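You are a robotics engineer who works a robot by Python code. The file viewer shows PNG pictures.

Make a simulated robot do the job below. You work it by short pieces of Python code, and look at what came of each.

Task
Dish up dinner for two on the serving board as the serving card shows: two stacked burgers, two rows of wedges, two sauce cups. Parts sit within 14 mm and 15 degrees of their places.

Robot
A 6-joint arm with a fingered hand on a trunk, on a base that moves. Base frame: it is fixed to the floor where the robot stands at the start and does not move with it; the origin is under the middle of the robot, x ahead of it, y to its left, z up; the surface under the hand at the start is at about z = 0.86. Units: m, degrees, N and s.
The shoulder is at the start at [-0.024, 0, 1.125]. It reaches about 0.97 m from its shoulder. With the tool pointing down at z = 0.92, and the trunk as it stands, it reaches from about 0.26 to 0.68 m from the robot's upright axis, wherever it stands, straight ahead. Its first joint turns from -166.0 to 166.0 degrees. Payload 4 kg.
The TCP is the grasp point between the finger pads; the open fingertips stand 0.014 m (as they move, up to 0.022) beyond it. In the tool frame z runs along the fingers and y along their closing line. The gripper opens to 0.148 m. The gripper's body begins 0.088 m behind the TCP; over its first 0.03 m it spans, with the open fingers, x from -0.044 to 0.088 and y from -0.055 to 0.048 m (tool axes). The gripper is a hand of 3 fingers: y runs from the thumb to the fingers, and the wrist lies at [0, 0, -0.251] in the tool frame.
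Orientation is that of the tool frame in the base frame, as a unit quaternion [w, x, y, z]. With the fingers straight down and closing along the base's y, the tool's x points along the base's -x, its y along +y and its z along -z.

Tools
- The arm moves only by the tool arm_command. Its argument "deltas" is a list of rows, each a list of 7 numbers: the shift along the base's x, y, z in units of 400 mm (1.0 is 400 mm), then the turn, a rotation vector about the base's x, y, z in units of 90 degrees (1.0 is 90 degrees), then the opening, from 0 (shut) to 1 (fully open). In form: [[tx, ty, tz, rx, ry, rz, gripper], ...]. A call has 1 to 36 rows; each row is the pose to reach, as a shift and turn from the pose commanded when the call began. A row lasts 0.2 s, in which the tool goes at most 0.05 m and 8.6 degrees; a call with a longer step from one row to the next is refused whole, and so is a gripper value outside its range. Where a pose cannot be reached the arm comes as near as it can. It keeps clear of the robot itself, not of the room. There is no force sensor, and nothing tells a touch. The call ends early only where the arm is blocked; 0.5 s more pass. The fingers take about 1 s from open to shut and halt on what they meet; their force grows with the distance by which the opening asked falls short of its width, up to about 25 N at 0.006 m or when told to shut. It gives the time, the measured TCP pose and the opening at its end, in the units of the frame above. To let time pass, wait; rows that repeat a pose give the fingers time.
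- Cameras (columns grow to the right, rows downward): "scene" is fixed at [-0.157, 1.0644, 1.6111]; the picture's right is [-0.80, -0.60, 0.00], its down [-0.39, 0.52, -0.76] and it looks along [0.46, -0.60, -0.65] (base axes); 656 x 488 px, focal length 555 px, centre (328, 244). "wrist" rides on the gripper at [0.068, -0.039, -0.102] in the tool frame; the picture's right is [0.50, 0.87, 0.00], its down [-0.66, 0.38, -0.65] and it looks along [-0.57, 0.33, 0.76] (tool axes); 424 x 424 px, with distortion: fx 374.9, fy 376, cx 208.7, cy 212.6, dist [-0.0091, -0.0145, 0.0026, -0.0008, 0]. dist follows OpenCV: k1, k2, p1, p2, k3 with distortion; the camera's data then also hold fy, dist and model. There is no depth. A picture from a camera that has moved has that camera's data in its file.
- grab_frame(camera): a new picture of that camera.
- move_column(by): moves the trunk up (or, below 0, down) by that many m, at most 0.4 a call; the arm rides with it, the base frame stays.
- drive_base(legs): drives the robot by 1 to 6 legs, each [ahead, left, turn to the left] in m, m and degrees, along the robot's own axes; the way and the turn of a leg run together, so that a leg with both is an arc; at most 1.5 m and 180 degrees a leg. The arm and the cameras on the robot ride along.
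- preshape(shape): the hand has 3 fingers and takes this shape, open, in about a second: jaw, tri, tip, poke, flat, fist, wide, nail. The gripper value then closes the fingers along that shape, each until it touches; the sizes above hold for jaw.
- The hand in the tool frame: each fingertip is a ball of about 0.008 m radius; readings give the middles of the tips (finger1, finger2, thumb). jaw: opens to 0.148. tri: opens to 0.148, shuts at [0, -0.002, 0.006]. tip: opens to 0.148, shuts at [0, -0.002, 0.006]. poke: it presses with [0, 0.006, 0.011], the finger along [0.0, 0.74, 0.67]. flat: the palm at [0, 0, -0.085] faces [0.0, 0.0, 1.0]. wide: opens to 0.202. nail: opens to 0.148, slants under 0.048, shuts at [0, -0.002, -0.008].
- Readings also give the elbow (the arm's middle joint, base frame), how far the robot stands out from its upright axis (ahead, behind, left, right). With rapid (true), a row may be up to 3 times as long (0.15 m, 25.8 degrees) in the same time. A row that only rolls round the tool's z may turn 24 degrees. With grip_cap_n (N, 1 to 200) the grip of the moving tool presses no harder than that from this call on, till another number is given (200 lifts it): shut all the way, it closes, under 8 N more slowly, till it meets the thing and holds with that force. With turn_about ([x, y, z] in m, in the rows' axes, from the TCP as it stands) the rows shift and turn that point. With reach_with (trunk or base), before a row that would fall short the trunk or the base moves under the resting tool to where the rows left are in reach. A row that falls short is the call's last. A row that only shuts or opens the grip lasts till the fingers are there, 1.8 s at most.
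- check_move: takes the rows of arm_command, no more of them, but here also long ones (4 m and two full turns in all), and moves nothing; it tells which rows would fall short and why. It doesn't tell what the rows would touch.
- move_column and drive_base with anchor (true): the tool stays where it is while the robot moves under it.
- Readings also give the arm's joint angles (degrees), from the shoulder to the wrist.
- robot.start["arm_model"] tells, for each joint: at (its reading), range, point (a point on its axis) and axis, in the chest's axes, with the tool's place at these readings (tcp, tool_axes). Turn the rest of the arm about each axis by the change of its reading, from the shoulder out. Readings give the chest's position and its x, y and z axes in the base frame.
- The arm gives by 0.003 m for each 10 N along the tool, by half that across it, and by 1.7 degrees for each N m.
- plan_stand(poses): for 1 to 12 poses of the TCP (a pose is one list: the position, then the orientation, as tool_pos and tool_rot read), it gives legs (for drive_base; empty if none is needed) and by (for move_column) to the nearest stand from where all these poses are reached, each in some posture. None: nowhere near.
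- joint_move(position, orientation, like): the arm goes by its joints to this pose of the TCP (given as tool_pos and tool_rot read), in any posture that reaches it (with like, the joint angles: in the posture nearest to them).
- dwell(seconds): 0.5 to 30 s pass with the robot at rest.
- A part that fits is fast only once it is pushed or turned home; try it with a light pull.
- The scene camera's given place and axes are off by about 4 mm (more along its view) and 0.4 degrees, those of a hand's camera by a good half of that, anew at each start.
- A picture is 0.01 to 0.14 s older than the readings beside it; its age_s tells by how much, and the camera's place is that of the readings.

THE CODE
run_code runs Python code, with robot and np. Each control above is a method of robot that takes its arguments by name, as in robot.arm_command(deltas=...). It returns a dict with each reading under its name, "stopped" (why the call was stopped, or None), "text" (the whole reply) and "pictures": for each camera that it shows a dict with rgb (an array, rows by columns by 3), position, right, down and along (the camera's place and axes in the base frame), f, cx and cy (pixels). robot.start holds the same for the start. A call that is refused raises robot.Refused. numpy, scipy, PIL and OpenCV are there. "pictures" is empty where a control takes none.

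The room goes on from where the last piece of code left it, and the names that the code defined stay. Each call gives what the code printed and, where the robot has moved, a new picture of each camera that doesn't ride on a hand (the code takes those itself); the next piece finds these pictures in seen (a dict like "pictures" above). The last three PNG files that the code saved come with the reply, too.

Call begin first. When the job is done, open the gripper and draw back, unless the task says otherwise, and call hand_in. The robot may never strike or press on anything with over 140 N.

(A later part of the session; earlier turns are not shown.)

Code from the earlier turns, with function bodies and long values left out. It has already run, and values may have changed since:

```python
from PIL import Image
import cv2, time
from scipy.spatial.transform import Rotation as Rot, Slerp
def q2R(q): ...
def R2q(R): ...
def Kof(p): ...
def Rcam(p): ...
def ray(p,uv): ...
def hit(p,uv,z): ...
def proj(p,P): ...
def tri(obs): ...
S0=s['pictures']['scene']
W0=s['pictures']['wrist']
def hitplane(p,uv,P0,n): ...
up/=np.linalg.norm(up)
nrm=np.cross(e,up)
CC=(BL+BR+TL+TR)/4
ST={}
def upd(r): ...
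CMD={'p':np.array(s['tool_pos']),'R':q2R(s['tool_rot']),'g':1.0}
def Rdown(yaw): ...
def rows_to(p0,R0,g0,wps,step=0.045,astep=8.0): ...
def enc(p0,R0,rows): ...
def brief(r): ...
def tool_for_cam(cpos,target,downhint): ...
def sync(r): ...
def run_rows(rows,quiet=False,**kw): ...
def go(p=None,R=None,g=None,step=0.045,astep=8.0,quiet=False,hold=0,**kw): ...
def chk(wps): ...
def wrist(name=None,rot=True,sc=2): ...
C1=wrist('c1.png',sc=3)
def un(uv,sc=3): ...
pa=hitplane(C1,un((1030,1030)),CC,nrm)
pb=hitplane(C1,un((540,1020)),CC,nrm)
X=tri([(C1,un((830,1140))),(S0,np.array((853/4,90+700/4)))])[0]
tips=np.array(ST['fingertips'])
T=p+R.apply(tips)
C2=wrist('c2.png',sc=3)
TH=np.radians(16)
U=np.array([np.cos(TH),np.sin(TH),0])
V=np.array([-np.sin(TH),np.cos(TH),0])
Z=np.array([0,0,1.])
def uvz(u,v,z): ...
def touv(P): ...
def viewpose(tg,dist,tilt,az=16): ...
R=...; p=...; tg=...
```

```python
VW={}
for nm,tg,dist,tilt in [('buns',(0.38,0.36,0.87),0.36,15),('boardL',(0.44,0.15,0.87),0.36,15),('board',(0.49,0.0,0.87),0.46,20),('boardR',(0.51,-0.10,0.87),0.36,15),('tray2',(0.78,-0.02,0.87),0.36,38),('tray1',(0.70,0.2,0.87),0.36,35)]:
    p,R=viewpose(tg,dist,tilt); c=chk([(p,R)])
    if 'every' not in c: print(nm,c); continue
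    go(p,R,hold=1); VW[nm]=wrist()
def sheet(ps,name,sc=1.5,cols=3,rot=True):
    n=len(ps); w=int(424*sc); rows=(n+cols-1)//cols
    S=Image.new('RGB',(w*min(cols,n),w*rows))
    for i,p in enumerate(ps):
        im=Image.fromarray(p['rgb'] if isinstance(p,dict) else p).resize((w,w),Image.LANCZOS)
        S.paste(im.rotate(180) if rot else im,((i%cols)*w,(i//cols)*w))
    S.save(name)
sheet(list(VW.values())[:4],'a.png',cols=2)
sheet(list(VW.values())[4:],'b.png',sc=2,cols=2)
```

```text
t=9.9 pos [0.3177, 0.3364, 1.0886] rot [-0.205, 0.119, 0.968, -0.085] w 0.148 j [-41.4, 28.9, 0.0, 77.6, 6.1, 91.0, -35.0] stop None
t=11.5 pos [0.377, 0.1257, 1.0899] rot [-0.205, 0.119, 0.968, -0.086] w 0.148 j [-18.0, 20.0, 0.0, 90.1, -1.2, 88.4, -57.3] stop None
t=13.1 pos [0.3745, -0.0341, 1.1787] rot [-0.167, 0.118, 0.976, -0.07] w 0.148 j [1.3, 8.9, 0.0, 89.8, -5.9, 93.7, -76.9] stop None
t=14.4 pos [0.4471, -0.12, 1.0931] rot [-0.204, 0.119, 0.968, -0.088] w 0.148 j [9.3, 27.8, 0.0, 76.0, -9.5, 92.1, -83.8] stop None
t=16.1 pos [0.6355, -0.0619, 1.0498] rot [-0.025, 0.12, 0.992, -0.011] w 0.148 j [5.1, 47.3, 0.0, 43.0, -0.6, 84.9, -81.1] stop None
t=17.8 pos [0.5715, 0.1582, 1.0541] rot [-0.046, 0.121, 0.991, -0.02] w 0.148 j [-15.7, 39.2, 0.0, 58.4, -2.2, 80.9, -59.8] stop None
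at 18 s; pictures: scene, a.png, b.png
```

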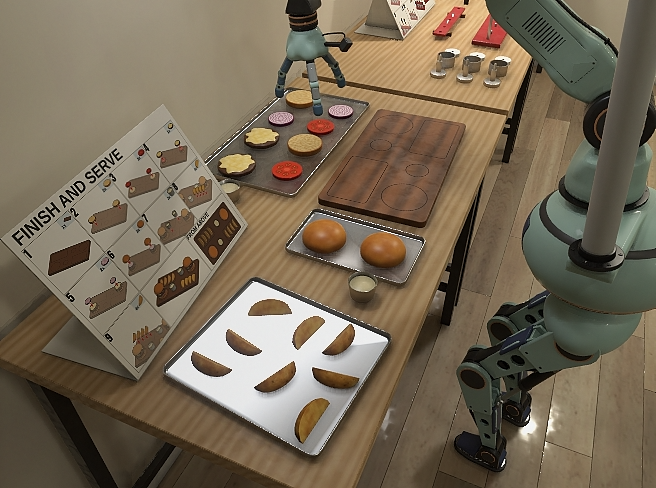

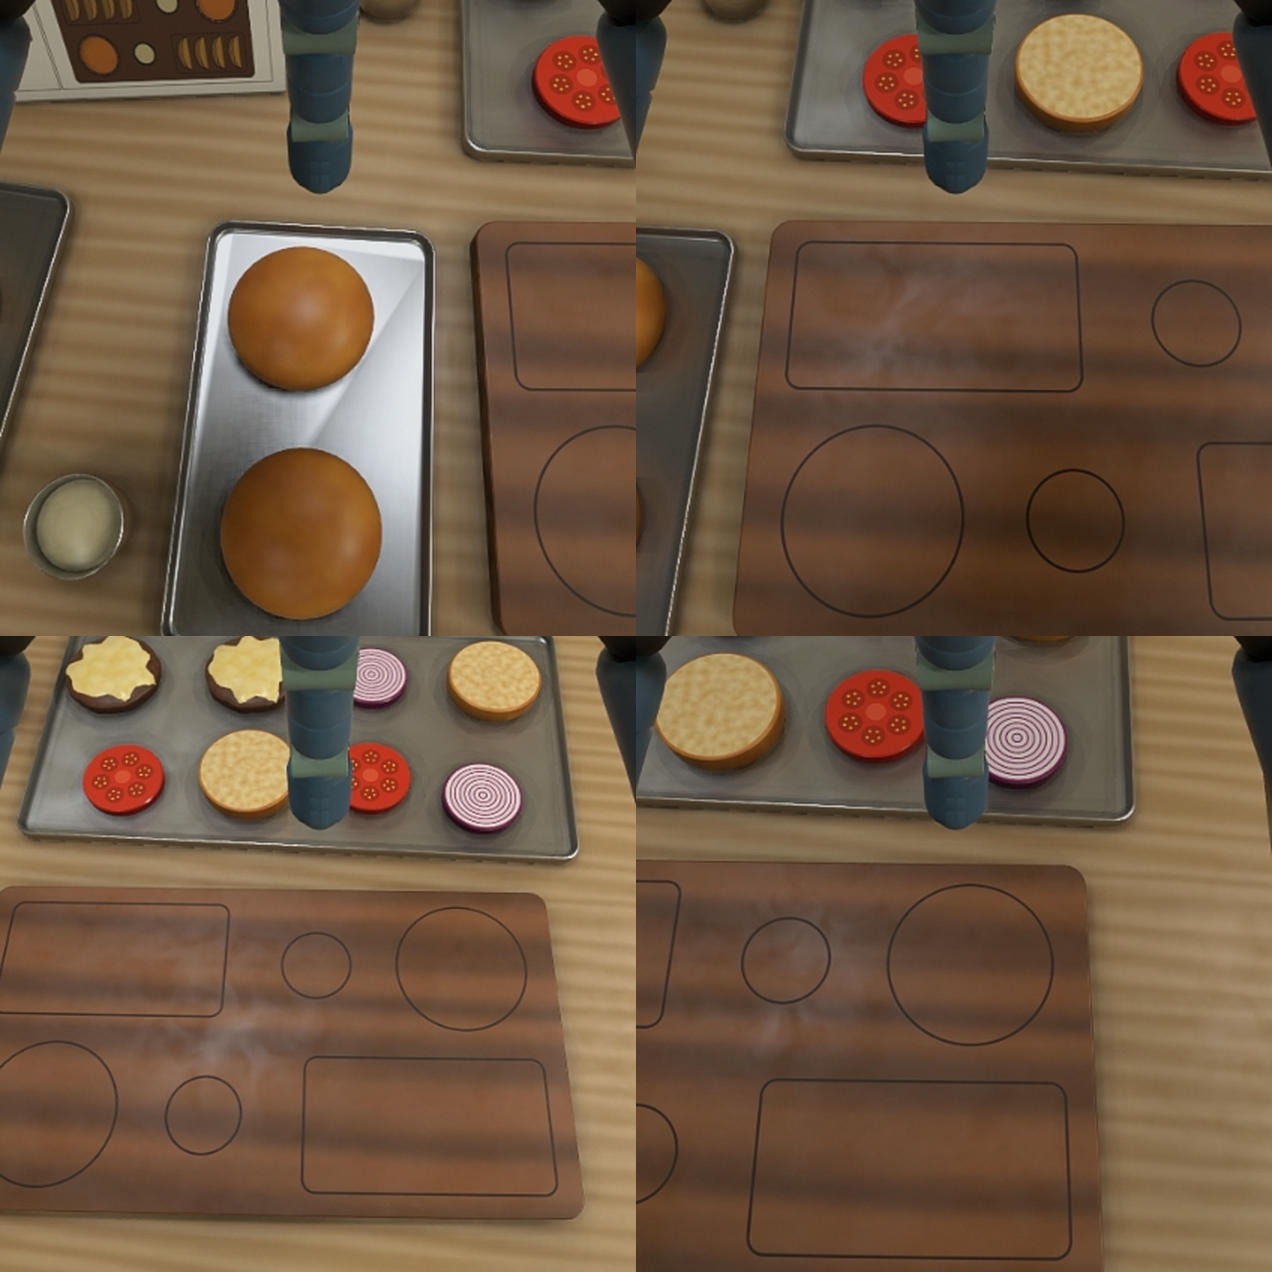

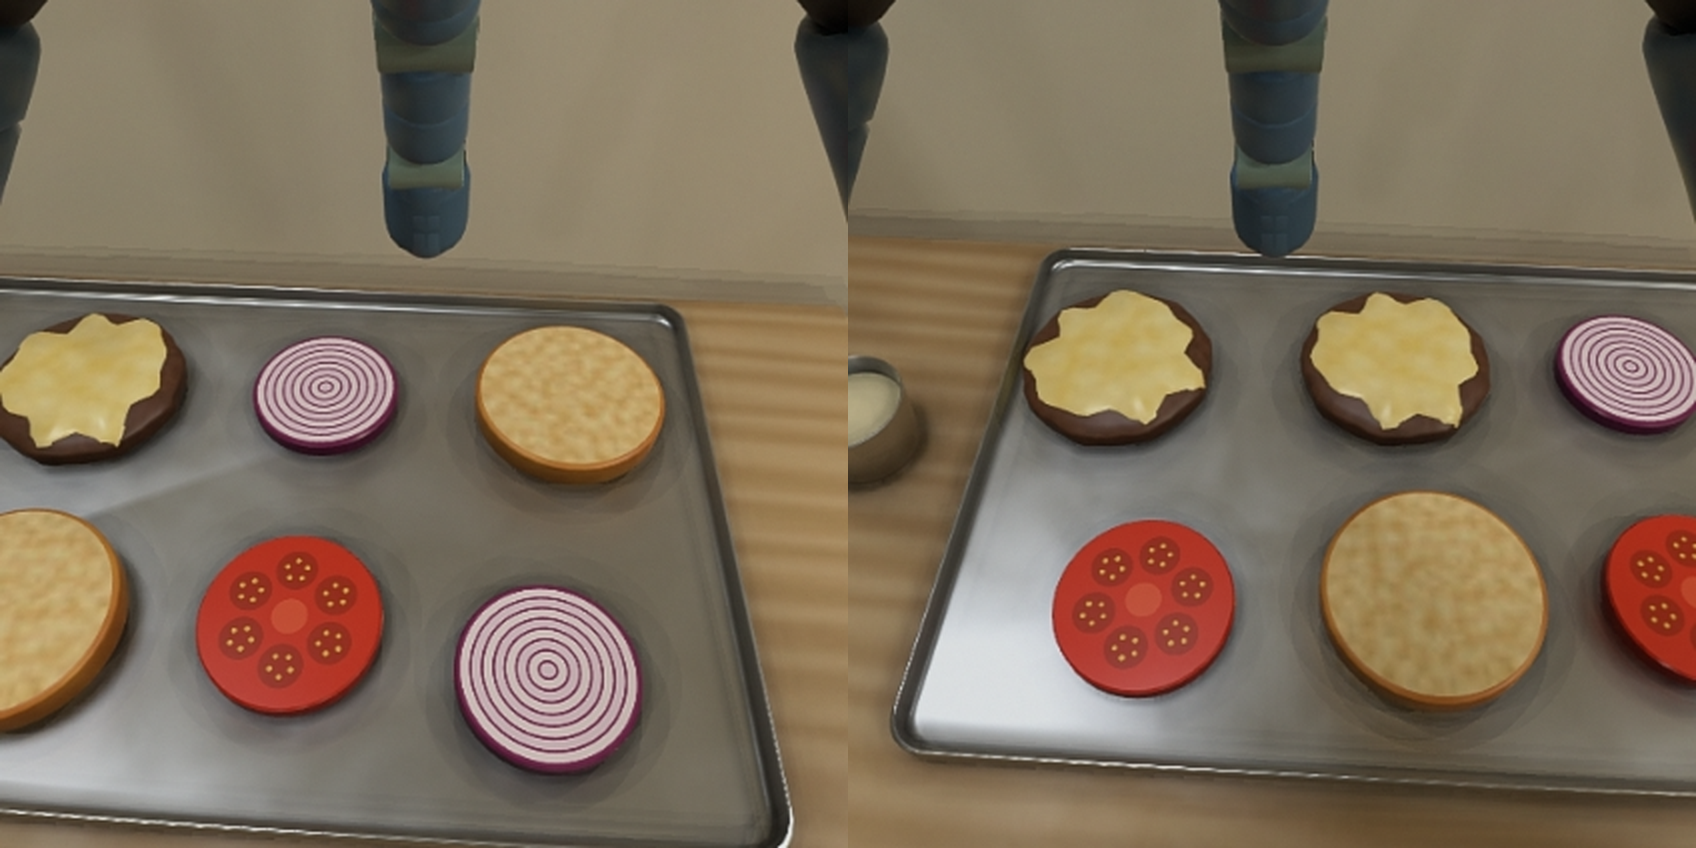

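```python
from scipy.optimize import least_squares
from scipy import ndimage as ndi
def ortho(p,z,u0,u1,v0,v1,res=0.001):
    # picture: up = +u, left = +v
    us=np.arange(u1,u0,-res); vs=np.arange(v1,v0,-res)
    uu,vv=np.meshgrid(us,vs,indexing='ij')
    P=uu[...,None]*U+vv[...,None]*V+Z*z
    c=(P-p['position'])@Rcam(p).T
    x=c[...,0]/c[...,2]; y=c[...,1]/c[...,2]
    k=np.array(p.get('dist',np.zeros(5))); r2=x*x+y*y; f=1+k[0]*r2+k[1]*r2*r2
    xd=x*f+2*k[2]*x*y+k[3]*(r2+2*x*x); yd=y*f+k[2]*(r2+2*y*y)+2*k[3]*x*y
    mx=(xd*p['f']+p['cx']).astype(np.float32); my=(yd*p.get('fy',p['f'])+p['cy']).astype(np.float32)
    bad=(c[...,2]<0.01)|(r2>1.2); mx[bad]=-10
    return cv2.remap(p['rgb'],mx,my,cv2.INTER_CUBIC)
def sh(uv,cell,sc=1.5,cols=2):
    w=int(424*sc); return un(np.array(uv)-np.array([(cell%cols)*w,(cell//cols)*w]),sc)
print('cupnear',tri([(VW['boardL'],sh((1075,521),1)),(VW['board'],sh((203,1115),2))]))
print('cupfar',tri([(VW['boardL'],sh((1196,323),1)),(VW['board'],sh((316,965),2)),(VW['boardR'],sh((786,960),3))]))
O=[ortho(VW[k],0.875,0.25,0.58,-0.39,0.17) for k in ('boardL','board','boardR')]
G=np.dstack([cv2.cvtColor(o,cv2.COLOR_RGB2GRAY) for o in O])
Image.fromarray(np.clip(G*2.0,0,255).astype(np.uint8)).resize((1120,660)).save('a.png')
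# card plan view
src=np.float32([un(x) for x in [(319,654),(932,650),(931,982),(322,986)]])
H=cv2.getPerspectiveTransform(src,np.float32([(50,50),(1430,50),(1430,800),(50,800)]))
cp=cv2.warpPerspective(C2['rgb'],H,(1480,850),flags=cv2.INTER_CUBIC)
Image.fromarray(np.clip(cp*1.7,0,255).astype(np.uint8)).save('b.png')
```

```text
cupnear (array([0.3413, 0.0469, 0.884 ]), [array([ 0. , -0.2]), array([-0.1,  0.1])])
cupfar (array([0.4746, 0.0002, 0.8789]), [array([ 0.7, -0.1]), array([-1.2,  0. ]), array([0.9, 0. ])])
at 18 s; pictures: a.png, b.png
```

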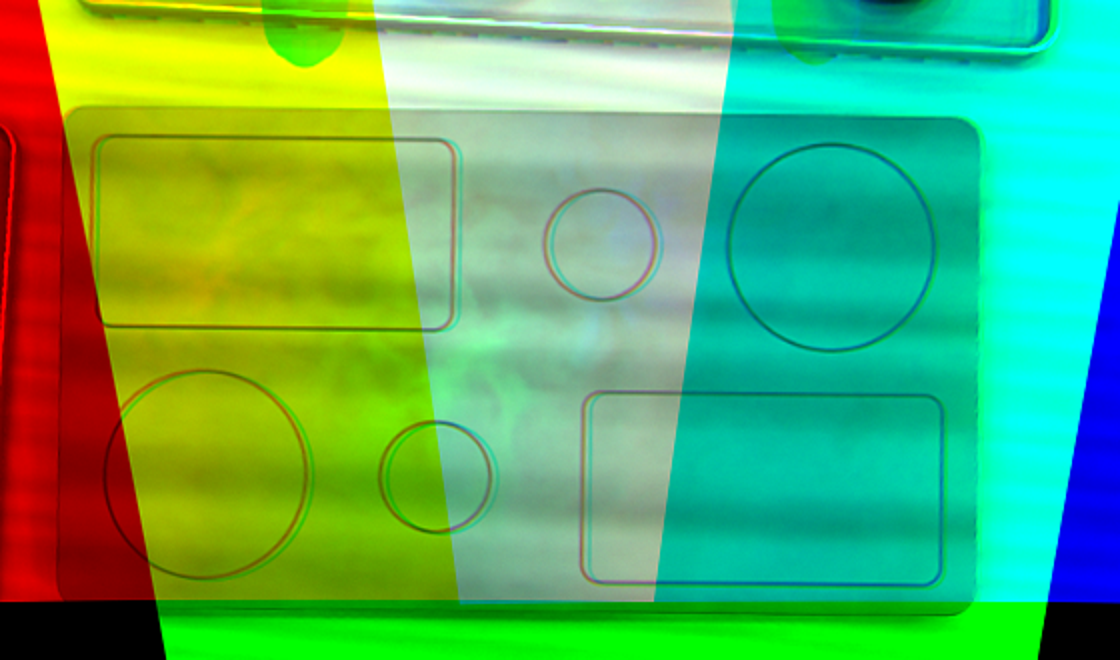

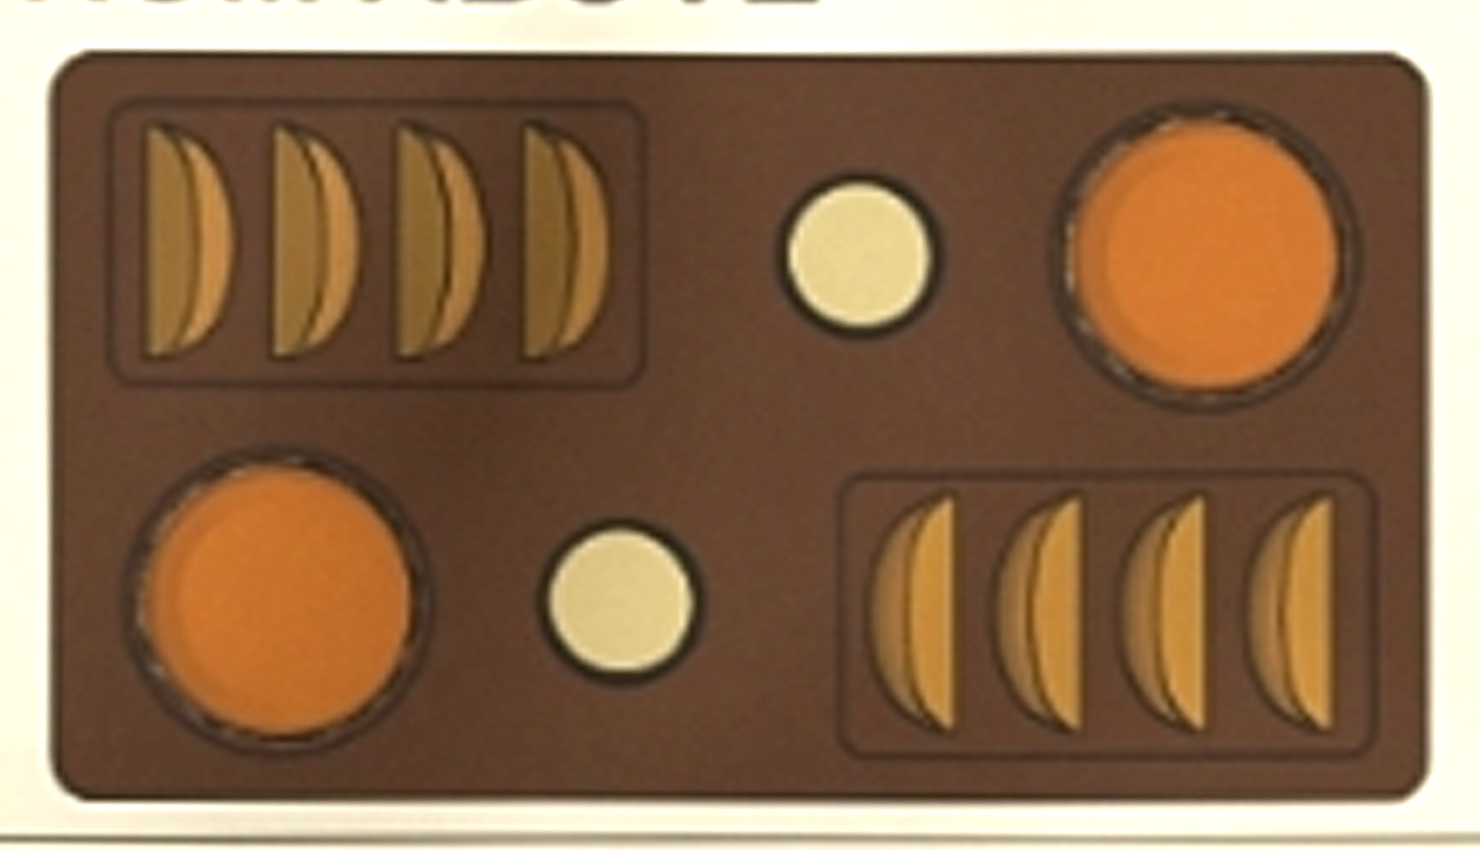

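```python
print(CMD['p'],R2q(CMD['R']))
r=robot.dwell(seconds=1.0); print(r['text'])
r=robot.arm_command(deltas=[[0,0,0,0,0,0,1]]); print(r['text'])
r=robot.arm_command(deltas=[[0,0,0.1,0,0,0,1]]); brief(r)
r=robot.arm_command(deltas=[[-0.1,0,0,0,0,0,1],[-0.2,0,0,0,0,0,1]]); brief(r)
r=robot.arm_command(deltas=[[0,-0.1,0,0,0,0,1],[0,-0.2,0,0,0,0,1]]); brief(r)
r=robot.dwell(seconds=1.0); brief(r)
r=robot.arm_command(deltas=[[0,0.1,0,0,0,0,1],[0,0.2,0,0,0,0,1]]); brief(r)
r=robot.dwell(seconds=1.0); brief(r)
CMD['p']=CMD['p']+np.array([-0.08,0,0.04]); print(CMD['p'])
```

```text
[0.5679 0.1619 1.0557] [-0.04764766053491292, 0.12174751003570618, 0.9912101692279045, -0.020239680453115277]
time: 18.8
tool_pos: [0.5715, 0.1583, 1.0541]
tool_rot: [-0.046, 0.121, 0.991, -0.02]
grip_width: 0.148
shape: jaw
fingertips: [[0.0719, 0.0411, 0.0068], [-0.071, 0.0411, 0.0055], [-0.0008, -0.0817, 0.0056]]
joint angles: [-15.6, 39.2, 0.0, 58.4, -2.2, 80.9, -59.9]
elbow: [0.2639, 0.0707, 1.3557]
trunk travel left (down, up): [-0.275, 0.042]
robot x, y, heading: [0.003, -0.0005, 0.0]
stands out: [0.66, 0.278, 0.342, 0.26]
chest position: [-0.0544, 0.0006, 1.1287]
chest axes: [[0.9912, 0.0, -0.1325], [0.0, 1.0, 0.0], [0.1325, 0.0, 0.9912]]
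time: 19.1
tool_pos: [0.5715, 0.1583, 1.0541]
tool_rot: [-0.046, 0.121, 0.991, -0.02]
grip_width: 0.148
shape: jaw
fingertips: [[0.0719, 0.0411, 0.0068], [-0.071, 0.0411, 0.0055], [-0.0008, -0.0817, 0.0056]]
joint angles: [-15.6, 39.2, 0.0, 58.4, -2.2, 80.9, -59.9]
elbow: [0.2639, 0.0707, 1.3557]
joints allow a turn about the tool's z of: [230.0, -110.0]
trunk travel left (down, up): [-0.275, 0.042]
robot x, y, heading: [0.003, -0.0005, 0.0]
stands out: [0.66, 0.278, 0.342, 0.26]
chest position: [-0.0544, 0.0006, 1.1287]
chest axes: [[0.9912, 0.0, -0.1325], [0.0, 1.0, 0.0], [0.1325, 0.0, 0.9912]]
t=19.8 pos [0.5673, 0.1588, 1.0966] rot [-0.045, 0.122, 0.991, -0.02] w 0.148 j [-15.9, 37.6, 0.0, 54.5, -2.2, 86.4, -59.8] stop None
t=20.6 pos [0.4869, 0.1582, 1.0931] rot [-0.045, 0.122, 0.991, -0.02] w 0.148 j [-18.3, 23.2, 0.0, 80.1, -2.4, 75.0, -57.0] stop None
t=21.4 pos [0.4877, 0.078, 1.092] rot [-0.047, 0.121, 0.991, -0.019] w 0.148 j [-9.5, 20.4, 0.0, 84.5, -1.9, 73.2, -65.9] stop None
t=22.4 pos [0.4877, 0.0784, 1.0918] rot [-0.046, 0.122, 0.991, -0.021] w 0.148 j [-9.7, 20.5, 0.0, 84.5, -2.1, 73.3, -65.7] stop None
t=23.2 pos [0.4887, 0.1587, 1.0946] rot [-0.046, 0.123, 0.991, -0.021] w 0.148 j [-18.3, 23.7, 0.0, 79.2, -2.5, 75.8, -56.9] stop None
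t=24.2 pos [0.4887, 0.1583, 1.0946] rot [-0.046, 0.122, 0.991, -0.02] w 0.148 j [-18.2, 23.6, 0.0, 79.3, -2.3, 75.7, -57.1] stop None
[0.4879 0.1619 1.0957]
at 24 s; pictures: scene
```

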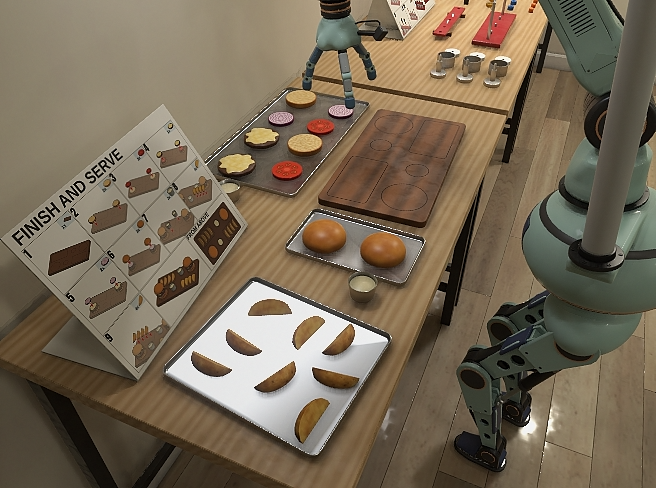

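```python
def trim(n=3,tol=0.0009,atol=0.4,gain=0.8,mask=(1,1,1)):
    r=None
    for i in range(n):
        e=(CMD['p']-np.array(ST['tool_pos']))*np.array(mask); a=np.degrees((CMD['R']*q2R(ST['tool_rot']).inv()).as_rotvec())
        if np.linalg.norm(e)<tol and np.linalg.norm(a)<atol: break
        if np.linalg.norm(a)<atol: a=a*0
        row=[float(x) for x in np.r_[gain*e/0.4,gain*a/90,CMD['g']]]
        r=upd(robot.arm_command(deltas=[row,row]))
    return np.array(ST['tool_pos'])-CMD['p']
print(trim())
for nm,tg,dist,tilt,az in [('b1',(0.42,0.04,0.88),0.33,40,90),('b2',(0.42,-0.0,0.88),0.27,41,30),('b3',(0.44,-0.06,0.88),0.33,40,-60),('b4',(0.38,-0.0,0.88),0.36,30,-130)]:
    p,R=viewpose(tg,dist,tilt,az); c=chk([(p,R)])
    if 'every' not in c: print(nm,c); continue
    go(p,R,hold=1); print(trim()); VW[nm]=wrist()
sheet([VW[k] for k in ('b1','b2','b3','b4') if k in VW],'a.png',cols=2)
```

```text
Traceback (most recent call last):
  File "code11", line 11, in <module>
    print(trim())
          ~~~~^^
  File "code11", line 9, in trim
    r=upd(robot.arm_command(deltas=[row,row]))
          ~~~~~~~~~~~~~~~~~^^^^^^^^^^^^^^^^^^
Refused: row 1 steps farther than a row can; nothing moved
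at 24 s; pictures: scene
```

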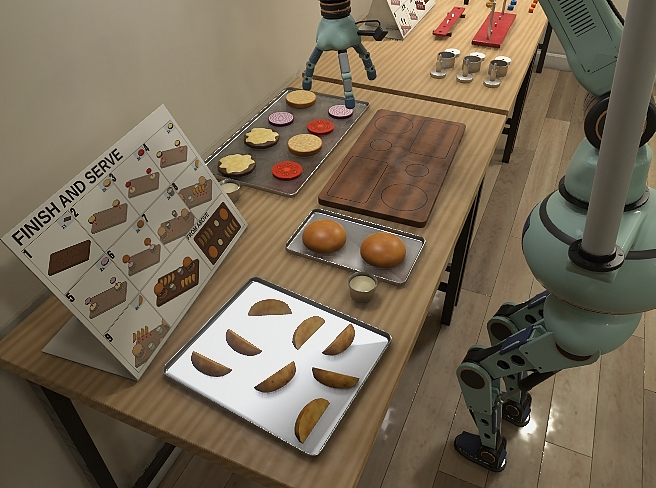

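```python
upd(r)
def trim(n=3,tol=0.0009,atol=0.4,gain=0.8,mask=(1,1,1)):
    for i in range(n):
        e=(CMD['p']-np.array(ST['tool_pos']))*np.array(mask); a=np.degrees((CMD['R']*q2R(ST['tool_rot']).inv()).as_rotvec())
        assert np.linalg.norm(e)<0.01 and np.linalg.norm(a)<3,(e,a)
        if np.linalg.norm(e)<tol and np.linalg.norm(a)<atol: break
        if np.linalg.norm(a)<atol: a=a*0
        row=[float(x) for x in np.r_[gain*e/0.4,gain*a/90,CMD['g']]]
        upd(robot.arm_command(deltas=[row,row]))
    return np.array(ST['tool_pos'])-CMD['p']
print(trim())
for nm,tg,dist,tilt,az in [('b1',(0.42,0.04,0.88),0.33,40,90),('b2',(0.42,-0.0,0.88),0.27,41,30),('b3',(0.44,-0.06,0.88),0.33,40,-60),('b4',(0.38,-0.0,0.88),0.36,30,-130)]:
    p,R=viewpose(tg,dist,tilt,az); c=chk([(p,R)])
    if 'every' not in c: print(nm,c); continue
    go(p,R,hold=1); print(trim()); VW[nm]=wrist()
sheet([VW[k] for k in ('b1','b2','b3','b4') if k in VW],'a.png',cols=2)
```

```text
[ 0.     -0.0013 -0.0011]
t=28.4 pos [0.4203, -0.0915, 1.0289] rot [-0.002, -0.5, 0.866, -0.006] w 0.148 j [11.9, 11.9, 0.0, 109.3, 1.2, 51.1, -162.6] stop None
[-0.0017 -0.0005 -0.0003]
t=31.9 pos [0.3361, -0.0492, 0.9834] rot [0.003, 0.002, 1.0, 0.0] w 0.148 j [8.1, 4.9, 0.0, 129.3, 1.6, 37.9, -99.2] stop None
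[-0.0003 -0.0002 -0.0006]
t=35.3 pos [0.3731, 0.0539, 1.0291] rot [-0.009, 0.707, 0.707, -0.001] w 0.148 j [-7.8, 5.4, 0.0, 119.0, -0.4, 48.8, 8.0] stop None
[ 0.     -0.0001  0.0008]
t=38.4 pos [0.4579, 0.0941, 1.0781] rot [-0.059, 0.981, 0.172, 0.071] w 0.148 j [-7.9, 8.7, 0.0, 105.4, 7.8, 50.7, 73.3] stop None
[ 0.0007 -0.0002 -0.0004]
at 40 s; pictures: scene, a.png
```

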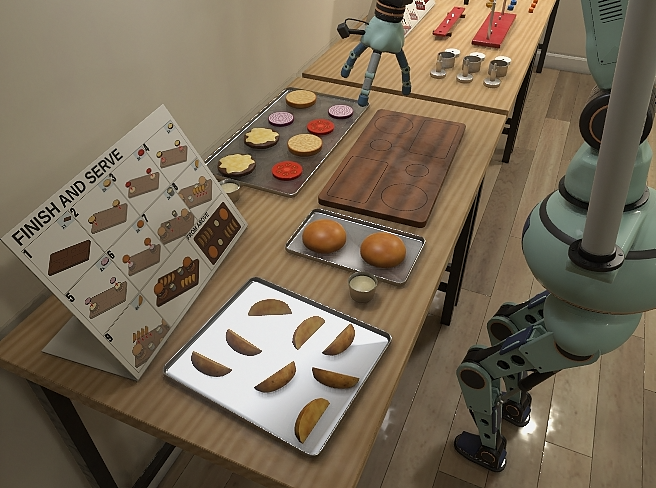

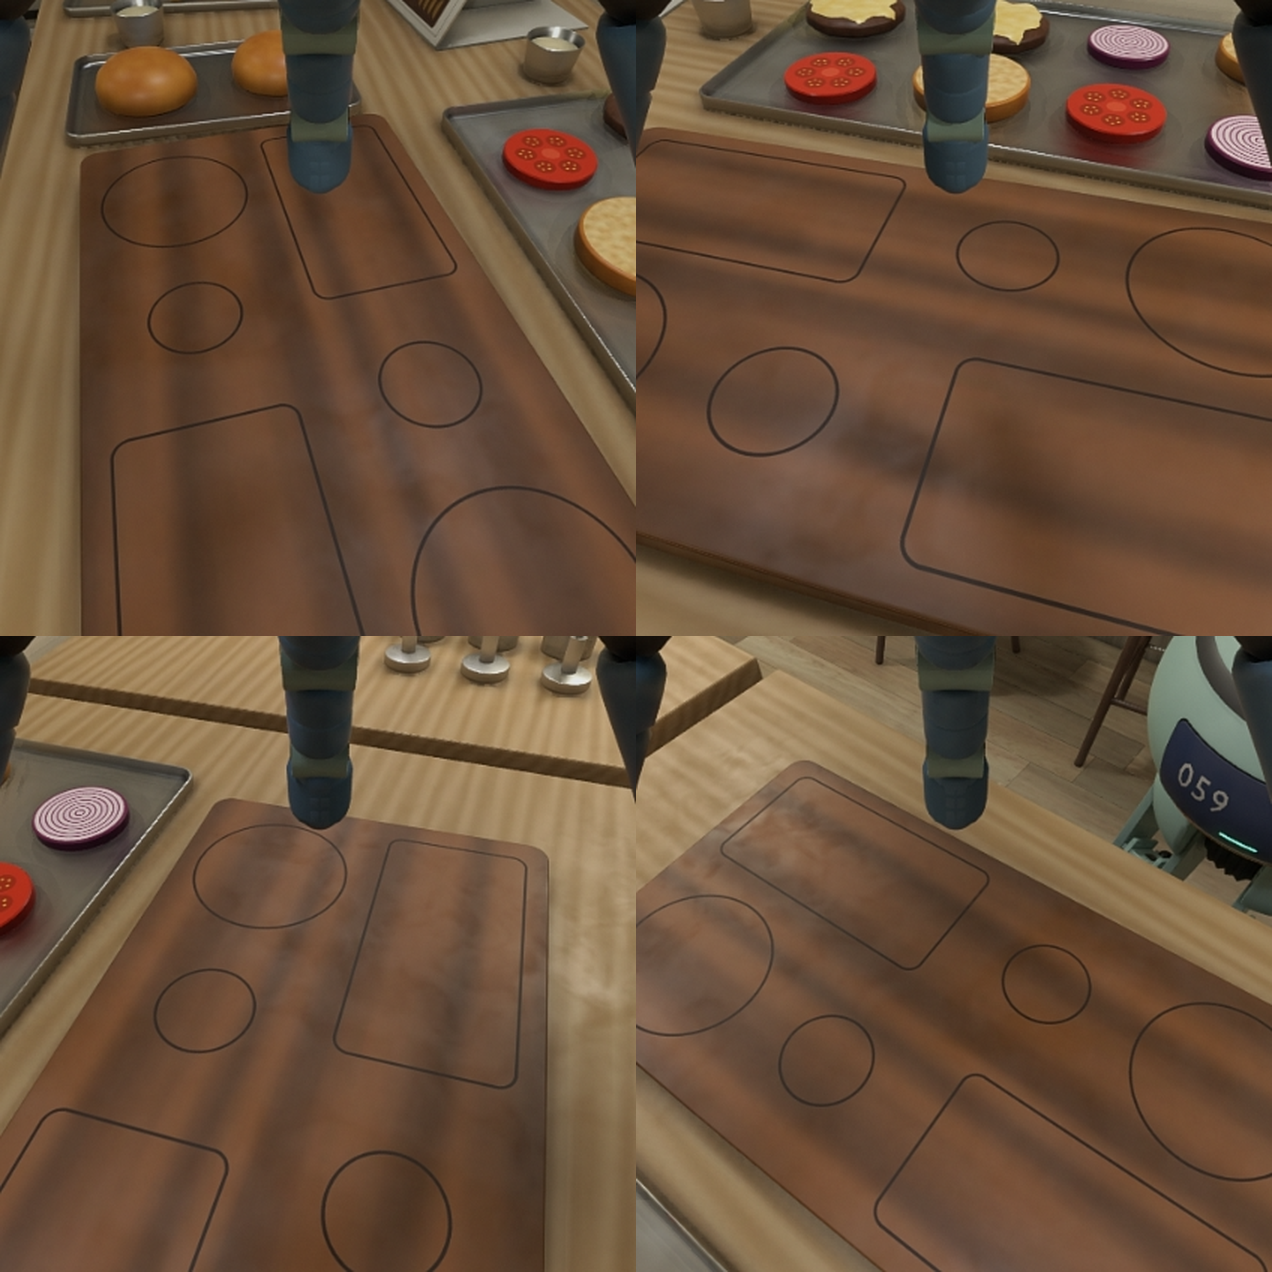

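```python
def corr(p,c):
    q=dict(p); Rc=Rcam(p).T
    Rn=Rc@Rot.from_rotvec(c[3:6]).as_matrix()
    q['position']=np.array(p['position'])+Rc@c[:3]; q['right'],q['down'],q['along']=Rn[:,0],Rn[:,1],Rn[:,2]
    return q
# board coords: a = right (as on the card), b = away
def b2w(ab,B):
    ab=np.array(ab,float).reshape(-1,2); th=B[2]
    u=np.array([np.cos(th),np.sin(th)]); a=np.array([np.sin(th),-np.cos(th)])
    xy=B[:2]+ab[:,:1]*a+ab[:,1:]*u
    return np.c_[xy,np.full(len(xy),B[3])]
def marks(L):
    bx,by,br,cx,cy,cr,rx,ry,rw,rh=L; P=[];N=[]
    for sg in (1,-1):
        for (x,y,r,n) in ((bx,by,br,36),(cx,cy,cr,24)):
            t=np.arange(n)*2*np.pi/n; nn=np.c_[np.cos(t),np.sin(t)]
            P.append(sg*np.array([x,y])+r*nn); N.append(nn)
        for k in (1,-1):
            t=np.linspace(-0.075,0.075,14); P.append(sg*np.array([rx,ry])+np.c_[t,t*0+k*rh]); N.append(np.c_[t*0,t*0+1])
            t=np.linspace(-0.033,0.033,8); P.append(sg*np.array([rx,ry])+np.c_[t*0+k*rw,t]); N.append(np.c_[t*0+1,t*0])
    return np.vstack(P),np.vstack(N)
B=np.array([0.408,0.0235,np.radians(15.5),0.88]); L=np.array([0.155,0.0575,0.052,0.04,0.0575,0.028,-0.12,0.061,0.09,0.0475])
cw=np.zeros(6); cs=np.zeros(6)
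views=[(VW[k],'w') for k in ('boardL','board','boardR','b1','b2','b3','b4')]+[(W0,'w'),(S0,'s')]
def detect(p,B,L,rng):
    P,N=marks(L); g=ndi.gaussian_filter(p['rgb'][...,0].astype(float),0.6); out=[]
    ts=np.arange(-rng-0.003,rng+0.003,0.00025); H,W=g.shape
    for i in range(len(P)):
        uv=proj(p,b2w(P[i]+ts[:,None]*N[i],B))
        if uv.min()<2 or uv[:,0].max()>W-3 or uv[:,1].max()>H-3: continue
        if H==424 and ((180<uv[:,0].mean()<240 and uv[:,1].max()>288) or (uv[:,1].mean()>300 and abs(uv[:,0].mean()-212)>180)): continue
        v=ndi.map_coordinates(g,uv[:,::-1].T,order=3,prefilter=False)
        d=(v[:-24]+v[24:])/2-v[12:-12]; k=np.argmax(d)
        if d[k]>6 and 0<k<len(d)-1: out.append((i,*uv[k+12]))
    return np.array(out)
for rng in (0.007,0.003,0.002):
    D=[detect(corr(p,cw if t=='w' else cs),B,L,rng) for p,t in views]
    def res(x,per=False):
        B_,L_,cw_,cs_=x[:4],x[4:14],x[14:20],x[20:26]; P,N=marks(L_); out=[]
        for (p,t),d in zip(views,D):
            q=corr(p,cw_ if t=='w' else cs_); idx=d[:,0].astype(int)
            X=hit(q,d[:,1:],B_[3]); Pw=b2w(P[idx],B_); Nw=b2w(P[idx]+N[idx],B_)-Pw
            out.append(((X-Pw)*Nw).sum(1)*1000)
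        if per: return [(len(o),round(float(np.std(o)),2)) for o in out]
        return np.r_[np.concatenate(out),cw_[:3]/0.002*2,cw_[3:]/0.004*2,cs_[:3]/0.004*2,cs_[3:]/0.007*2]
    f=least_squares(res,np.r_[B,L,cw,cs],loss='soft_l1',f_scale=0.7,x_scale=0.001)
    B,L,cw,cs=f.x[:4],f.x[4:14],f.x[14:20],f.x[20:26]
    print(B,np.degrees(B[2]),L,cw,cs,res(f.x,True))
```

```text
[0.4126 0.0237 0.2678 0.8779] 15.343303010456774 [ 0.1547  0.0579  0.051   0.04    0.0579  0.0269 -0.1216  0.0619  0.0891  0.047 ] [-0.0003  0.0028  0.0026 -0.0014 -0.003  -0.0004] [-0.0002  0.0005 -0.0023 -0.0012 -0.0015  0.0046] [(136, 0.65), (189, 0.5), (110, 1.07), (126, 0.44), (127, 0.52), (109, 0.57), (86, 4.87), (85, 0.28), (113, 0.29)]
[0.4126 0.0237 0.2683 0.8777] 15.370263859047089 [ 0.1546  0.0578  0.0511  0.04    0.0579  0.0271 -0.1216  0.062   0.089   0.0471] [-0.0001  0.0022  0.0026 -0.0028 -0.0036 -0.0007] [ 0.0001  0.0003 -0.002  -0.0014 -0.0018  0.0048] [(141, 0.68), (191, 0.5), (116, 1.07), (158, 0.28), (131, 0.56), (129, 0.47), (162, 0.29), (85, 0.27), (111, 0.27)]
[0.4126 0.0237 0.2679 0.8778] 15.34840108319717 [ 0.1545  0.0578  0.051   0.04    0.0579  0.0271 -0.1214  0.062   0.0889  0.0471] [-0.0002  0.0023  0.0027 -0.0027 -0.0036 -0.0006] [ 0.      0.     -0.0015 -0.0015 -0.0018  0.0052] [(141, 0.66), (191, 0.46), (111, 1.02), (159, 0.32), (132, 0.51), (129, 0.43), (162, 0.3), (85, 0.34), (111, 0.27)]
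at 40 s; pictures: none, as the robot has not moved
```

```python
VC={k:corr(p,cw) for k,p in VW.items()}; SC=corr(S0,cs); VC['w0']=corr(W0,cw)
_w=wrist
def wrist(name=None,rot=True,sc=2): return corr(_w(name,rot,sc),cw)
TH=B[2]; U=np.array([np.cos(TH),np.sin(TH),0]); V=np.array([-np.sin(TH),np.cos(TH),0])
def sb(uv,cell): return sh(uv,cell,2,2)
T={}
T['tom1']=tri([(VC['tray1'],sb((1143,600),1)),(VC['board'],sh((123,776),2)),(VC['buns'],sh((586,77),0)),(VC['b1'],sh((551,154),0)),(VC['b2'],sh((831,72),1))])
T['tom2']=tri([(VC['tray2'],sb((289,616),0)),(VC['board'],sh((370,775),2)),(VC['boardR'],sh((876,711),3)),(VC['b2'],sh((1117,107),1))])
T['oni1']=tri([(VC['tray2'],sb((548,670),0)),(VC['board'],sh((482,795),2)),(VC['boardR'],sh((1017,738),3)),(VC['b3'],sh((80,812),2))])
T['oni2']=tri([(VC['tray2'],sb((325,387),0)),(VC['tray1'],sb((1631,367),1)),(VC['board'],sh((372,674),2)),(VC['b2'],sh((1128,42),1))])
T['bun1']=tri([(VC['tray1'],sb((1434,594),1)),(VC['boardL'],sh((1079,67),1)),(VC['boardR'],sh((719,706),3)),(SC,np.array((609,285))/2)])
T['bun2']=tri([(VC['tray2'],sb((571,395),0)),(VC['board'],sh((494,675),2)),(SC,np.array((602,193))/2)])
for k,v in T.items(): print(k,v,touv(v[0]))
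a=ortho(VC['tray1'],0.875,0.53,0.87,-0.15,0.25,0.0005); b=ortho(VC['tray2'],0.875,0.53,0.87,-0.45,-0.05,0.0005)
Image.fromarray(np.hstack([a,b])).save('a.png')
def crop(p,P,half=40,sc=6,rot=True):
    uv=proj(p,P); im=Image.fromarray(p['rgb']).crop((int(uv[0])-half,int(uv[1])-half,int(uv[0])+half,int(uv[1])+half)).resize((2*half*sc,2*half*sc),Image.LANCZOS)
    return im.rotate(180) if rot else im
Image.fromarray(VC['b2']['rgb'][::-1,::-1][:140]).resize((424*4,560),Image.LANCZOS).save('b.png')
```

```text
tom1 (array([0.6068, 0.2237, 0.8708]), [array([-0.4, -0.3]), array([-0.1, -0. ]), array([-0. ,  0.9]), array([0.3, 0.2]), array([ 0. , -0.5])]) [0.6444 0.0551 0.8708]
tom2 (array([0.6715, 0.0051, 0.871 ]), [array([-0.7, -0.3]), array([-0.7,  0.4]), array([1. , 0.1]), array([ 0.5, -0.3])]) [ 0.6489 -0.1728  0.871 ]
oni1 (array([ 0.6789, -0.0983,  0.87  ]), [array([-0.3, -0.6]), array([-1. ,  0.1]), array([0.9, 0.2]), array([ 0.3, -0.5])]) [ 0.6287 -0.2745  0.87  ]
oni2 (array([0.788 , 0.0344, 0.871 ]), [array([-0.4, -0.4]), array([ 0.8, -0.6]), array([0.1, 0.3]), array([-0.4,  0.5])]) [ 0.769  -0.1754  0.871 ]
bun1 (array([0.6389, 0.1101, 0.8795]), [array([-1.5,  0.3]), array([ 0. , -0.3]), array([0.8, 0.3]), array([-0.1,  0.3])]) [ 0.6453 -0.0629  0.8795]
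bun2 (array([ 0.8067, -0.0826,  0.8829]), [array([ 1.1, -0.2]), array([-0.8, -0.2]), array([-0.2, -0.1])]) [ 0.756  -0.2931  0.8829]
at 40 s; pictures: a.png, b.png
```

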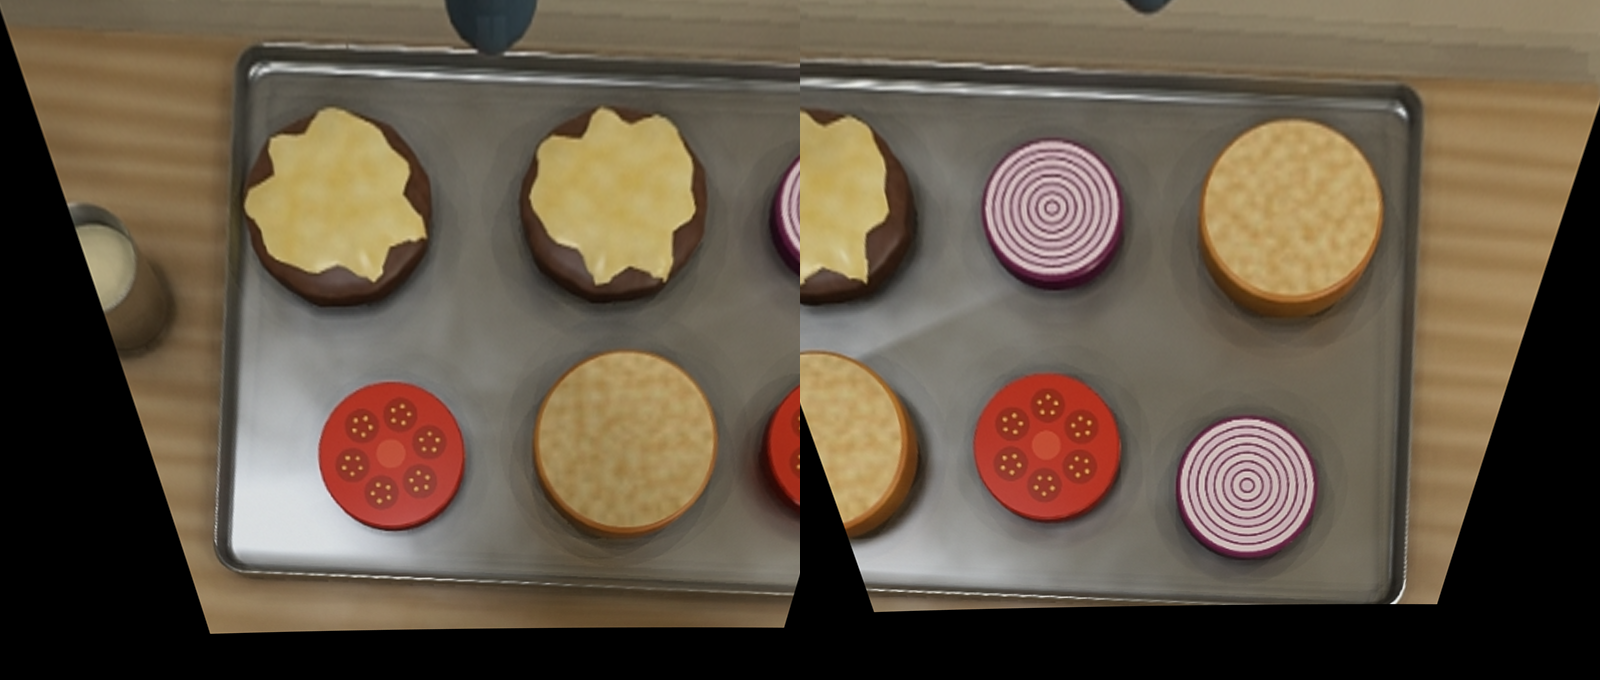

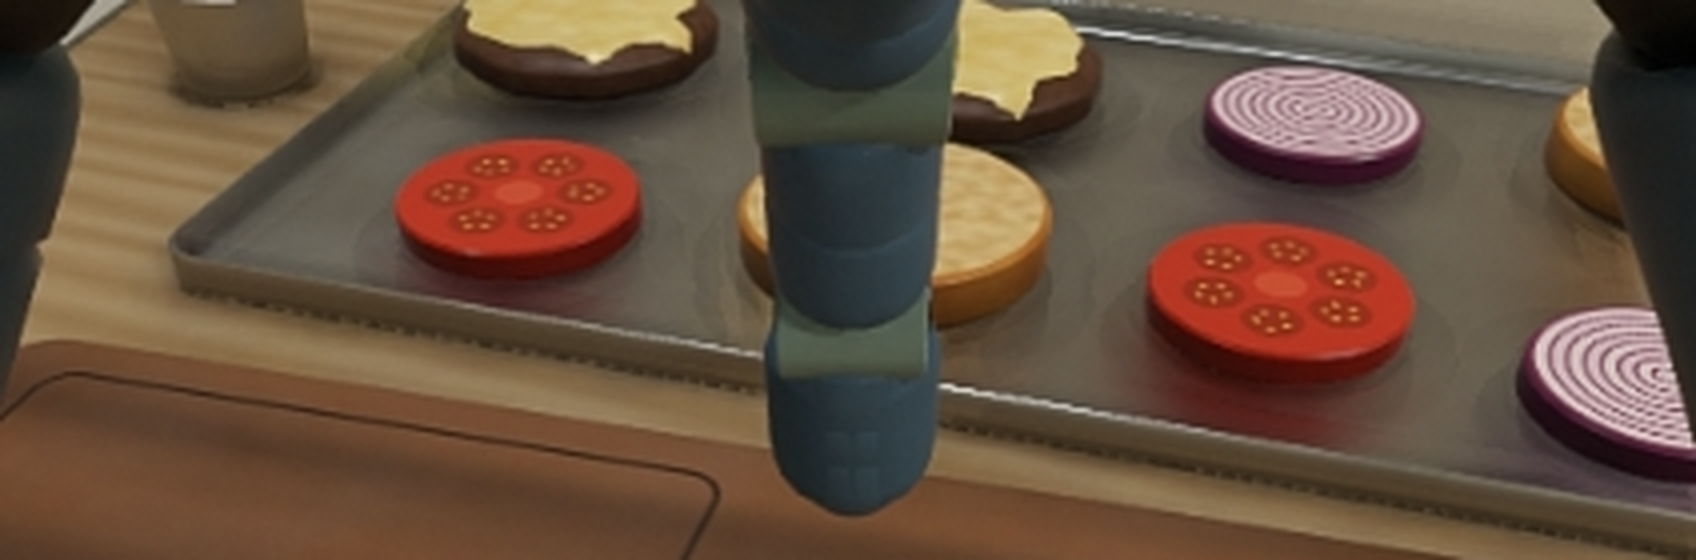

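```python
for uv in [(1018,226),(960,372),(850,640),(705,975)]: print('edge',touv(hit(SC,np.array(uv)/2,0.86)))
for nm,uv in dict(belly1=(1045,470),belly2=(1055,530),belly3=(1085,590),waist=(1088,640),belly0=(1065,420),neck=(1118,370)).items():
    print(nm,hitplane(SC,np.array(uv)/2,np.zeros(3),np.array([0,1.,0])))
for nm,uv,y in [('kneeL',(912,745),0.1),('kneeR',(975,655),-0.1),('footL',(910,885),0.1)]:
    print(nm,hitplane(SC,np.array(uv)/2,np.array([0,y,0]),np.array([0,1.,0])))
p,R=viewpose((0.15,0.02,0.86),0.36,35,-150); print(p,chk([(p,R)]))
go(p,R); G1=wrist('a.png',sc=2)
```

```text
edge [ 0.1822 -0.4516  0.86  ]
edge [ 0.196  -0.0606  0.86  ]
edge [0.2148 0.3924 0.86  ]
edge [0.2334 0.7253 0.86  ]
belly1 [0.079  0.     0.7772]
belly2 [0.0481 0.     0.6985]
belly3 [-0.0065  0.      0.6288]
waist [-0.0296  0.      0.553 ]
belly0 [0.0734 0.     0.8531]
neck [0.0359 0.     0.9364]
kneeL [0.1257 0.1    0.3179]
kneeR [ 0.1236 -0.1     0.3239]
footL [ 0.0769  0.1    -0.0067]
[0.269  0.0889 1.0457] every row is in reach
t=41.4 pos [0.2684, 0.0878, 1.0443] rot [-0.022, 0.999, -0.002, 0.045] w 0.148 j [-17.5, -12.6, 0.0, 138.4, -2.3, 41.1, 109.1] stop None
at 41 s; pictures: scene, a.png
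```

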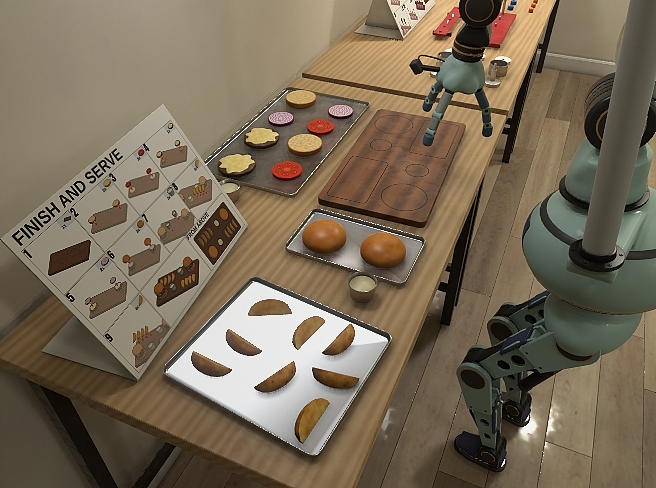

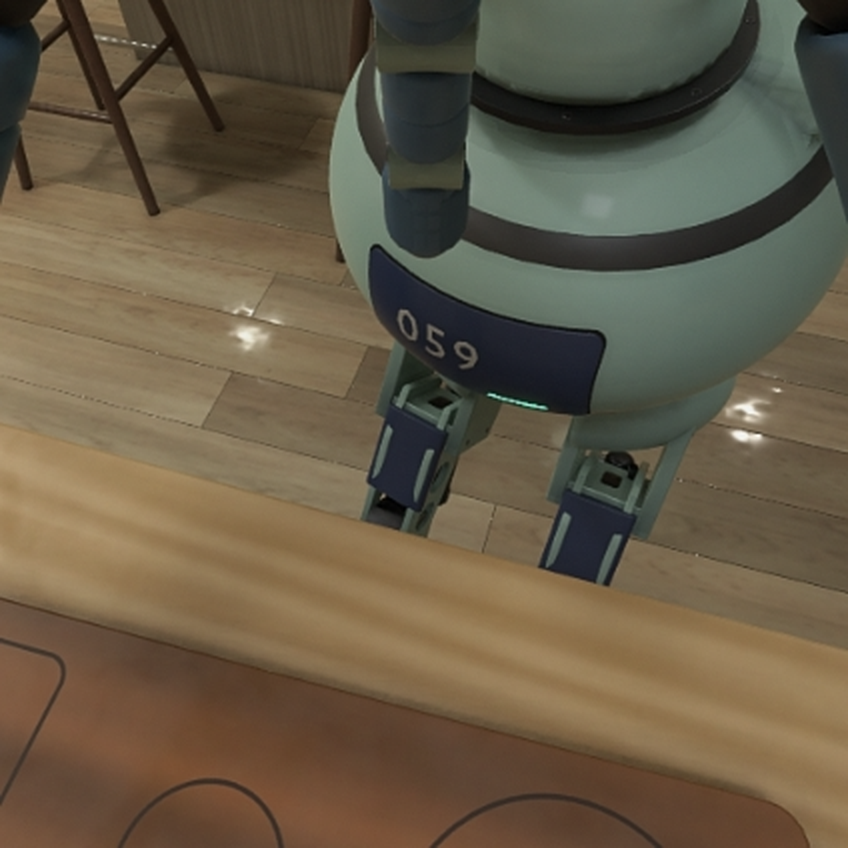

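```python
for nm,a,b in [('light L',(488,394),(1220,834)),('light R',(548,408),(1256,850)),('5',(434,340),(1203,791)),('panel top',(374,245),(1185,718))]:
    print(nm,tri([(G1,un(a,2)),(VC['b4'],sh(b,3))]))
for uv in [(0,422),(400,527),(847,648)]: print(hit(G1,un(uv,2),0.86))
E1=hit(G1,un((0,422),2),0.86);E2=hit(G1,un((847,648),2),0.86); d=(E2-E1); print(np.degrees(np.arctan2(-d[0],d[1])))
go([0.36,0.05,1.06],Rdown(-60)); go([0.40,0.0,1.06],Rdown(0))
for d in np.arange(0.62,0.74,0.02):
    print(round(d,2),chk([((d,0,0.875),Rdown(0))])[:110])
```

```text
light L (array([0.0636, 0.0134, 0.7841]), [array([-0.3, -0.2]), array([0.2, 0.3])])
light R (array([0.0574, 0.0493, 0.7874]), [array([0.7, 0.3]), array([-0.5, -0.4])])
5 (array([ 0.0703, -0.0196,  0.8206]), [array([-1.4, -1.2]), array([0.8, 1.4])])
panel top (array([ 0.0554, -0.0686,  0.8609]), [array([-0.3, -0.4]), array([0.2, 0.5])])
[ 0.2476 -0.1612  0.86  ]
[0.2003 0.035  0.86  ]
[0.1594 0.2159 0.86  ]
13.167118671850078
t=45.0 pos [0.36, 0.05, 1.0609] rot [0.001, 0.498, 0.867, 0.005] w 0.148 j [-7.8, 0.3, 0.0, 119.5, -0.8, 52.3, -21.9] stop None
t=47.0 pos [0.404, 0.0018, 1.0605] rot [-0.001, 0.0, 1.0, 0.005] w 0.148 j [0.2, 5.7, 0.0, 112.1, 0.7, 54.6, -90.6] stop None
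0.62 every row is in reach
0.64 every row is in reach
0.66 every row is in reach
0.68 every row is in reach
0.7 every row is in reach
0.72 would fall short: row 1 (row 1: the arm is stretched; short by 0.024 m and 0.0 degrees; no clear posture reach
at 47 s; pictures: scene
```

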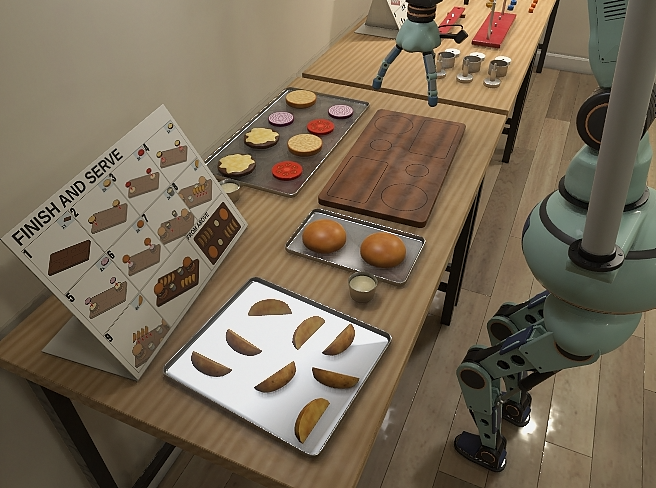

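```python
go([0.40,0.0,1.15])
r=robot.move_column(by=-0.08); print(r['text']); sync(r)
for d in np.arange(0.68,0.78,0.01):
    print(round(d,2),chk([((d,0,0.875),Rdown(0))])[:90])
```

```text
t=47.9 pos [0.4022, 0.0045, 1.1516] rot [0.0, 0.001, 1.0, 0.004] w 0.148 j [-0.4, 0.4, 0.0, 103.0, 0.4, 68.9, -89.5] stop None
time: 49.4
tool_pos: [0.4008, 0.0005, 1.0714]
tool_rot: [0.0, 0.001, 1.0, 0.004]
grip_width: 0.148
shape: jaw
fingertips: [[0.0719, 0.0411, 0.0068], [-0.071, 0.0411, 0.0055], [-0.0008, -0.0817, 0.0056]]
joint angles: [0.3, -0.8, 0.0, 100.7, 0.6, 69.5, -90.3]
elbow: [0.0637, 0.0015, 1.4094]
trunk travel left (down, up): [-0.195, 0.122]
robot x, y, heading: [0.003, -0.0005, 0.0]
stands out: [0.483, 0.31, 0.342, 0.26]
chest position: [-0.0664, 0.0005, 1.0496]
chest axes: [[0.9835, 0.0, -0.1808], [0.0, 1.0, 0.0], [0.1808, 0.0, 0.9835]]
0.68 every row is in reach
0.69 would fall short: row 1 (row 1: the arm is stretched; short by 0.01 m and 0.0 degrees; the
0.7 would fall short: row 1 (row 1: the arm is stretched; short by 0.023 m and 0.0 degrees; th
0.71 would fall short: row 1 (row 1: the arm is stretched; short by 0.035 m and 0.0 degrees; no
0.72 would fall short: row 1 (row 1: the arm is stretched; short by 0.048 m and 0.0 degrees; no
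0.73 would fall short: row 1 (row 1: the arm is stretched; short by 0.06 m and 0.0 degrees; no 
0.74 would fall short: row 1 (row 1: the arm is stretched; short by 0.073 m and 0.0 degrees; no
0.75 would fall short: row 1 (row 1: the arm is stretched; short by 0.084 m and 0.0 degrees; no
0.76 would fall short: row 1 (row 1: the arm is stretched; short by 0.096 m and 0.0 degrees; no
0.77 would fall short: row 1 (row 1: the arm is stretched; short by 0.107 m and 0.0 degrees; no
at 49 s; pictures: scene
```

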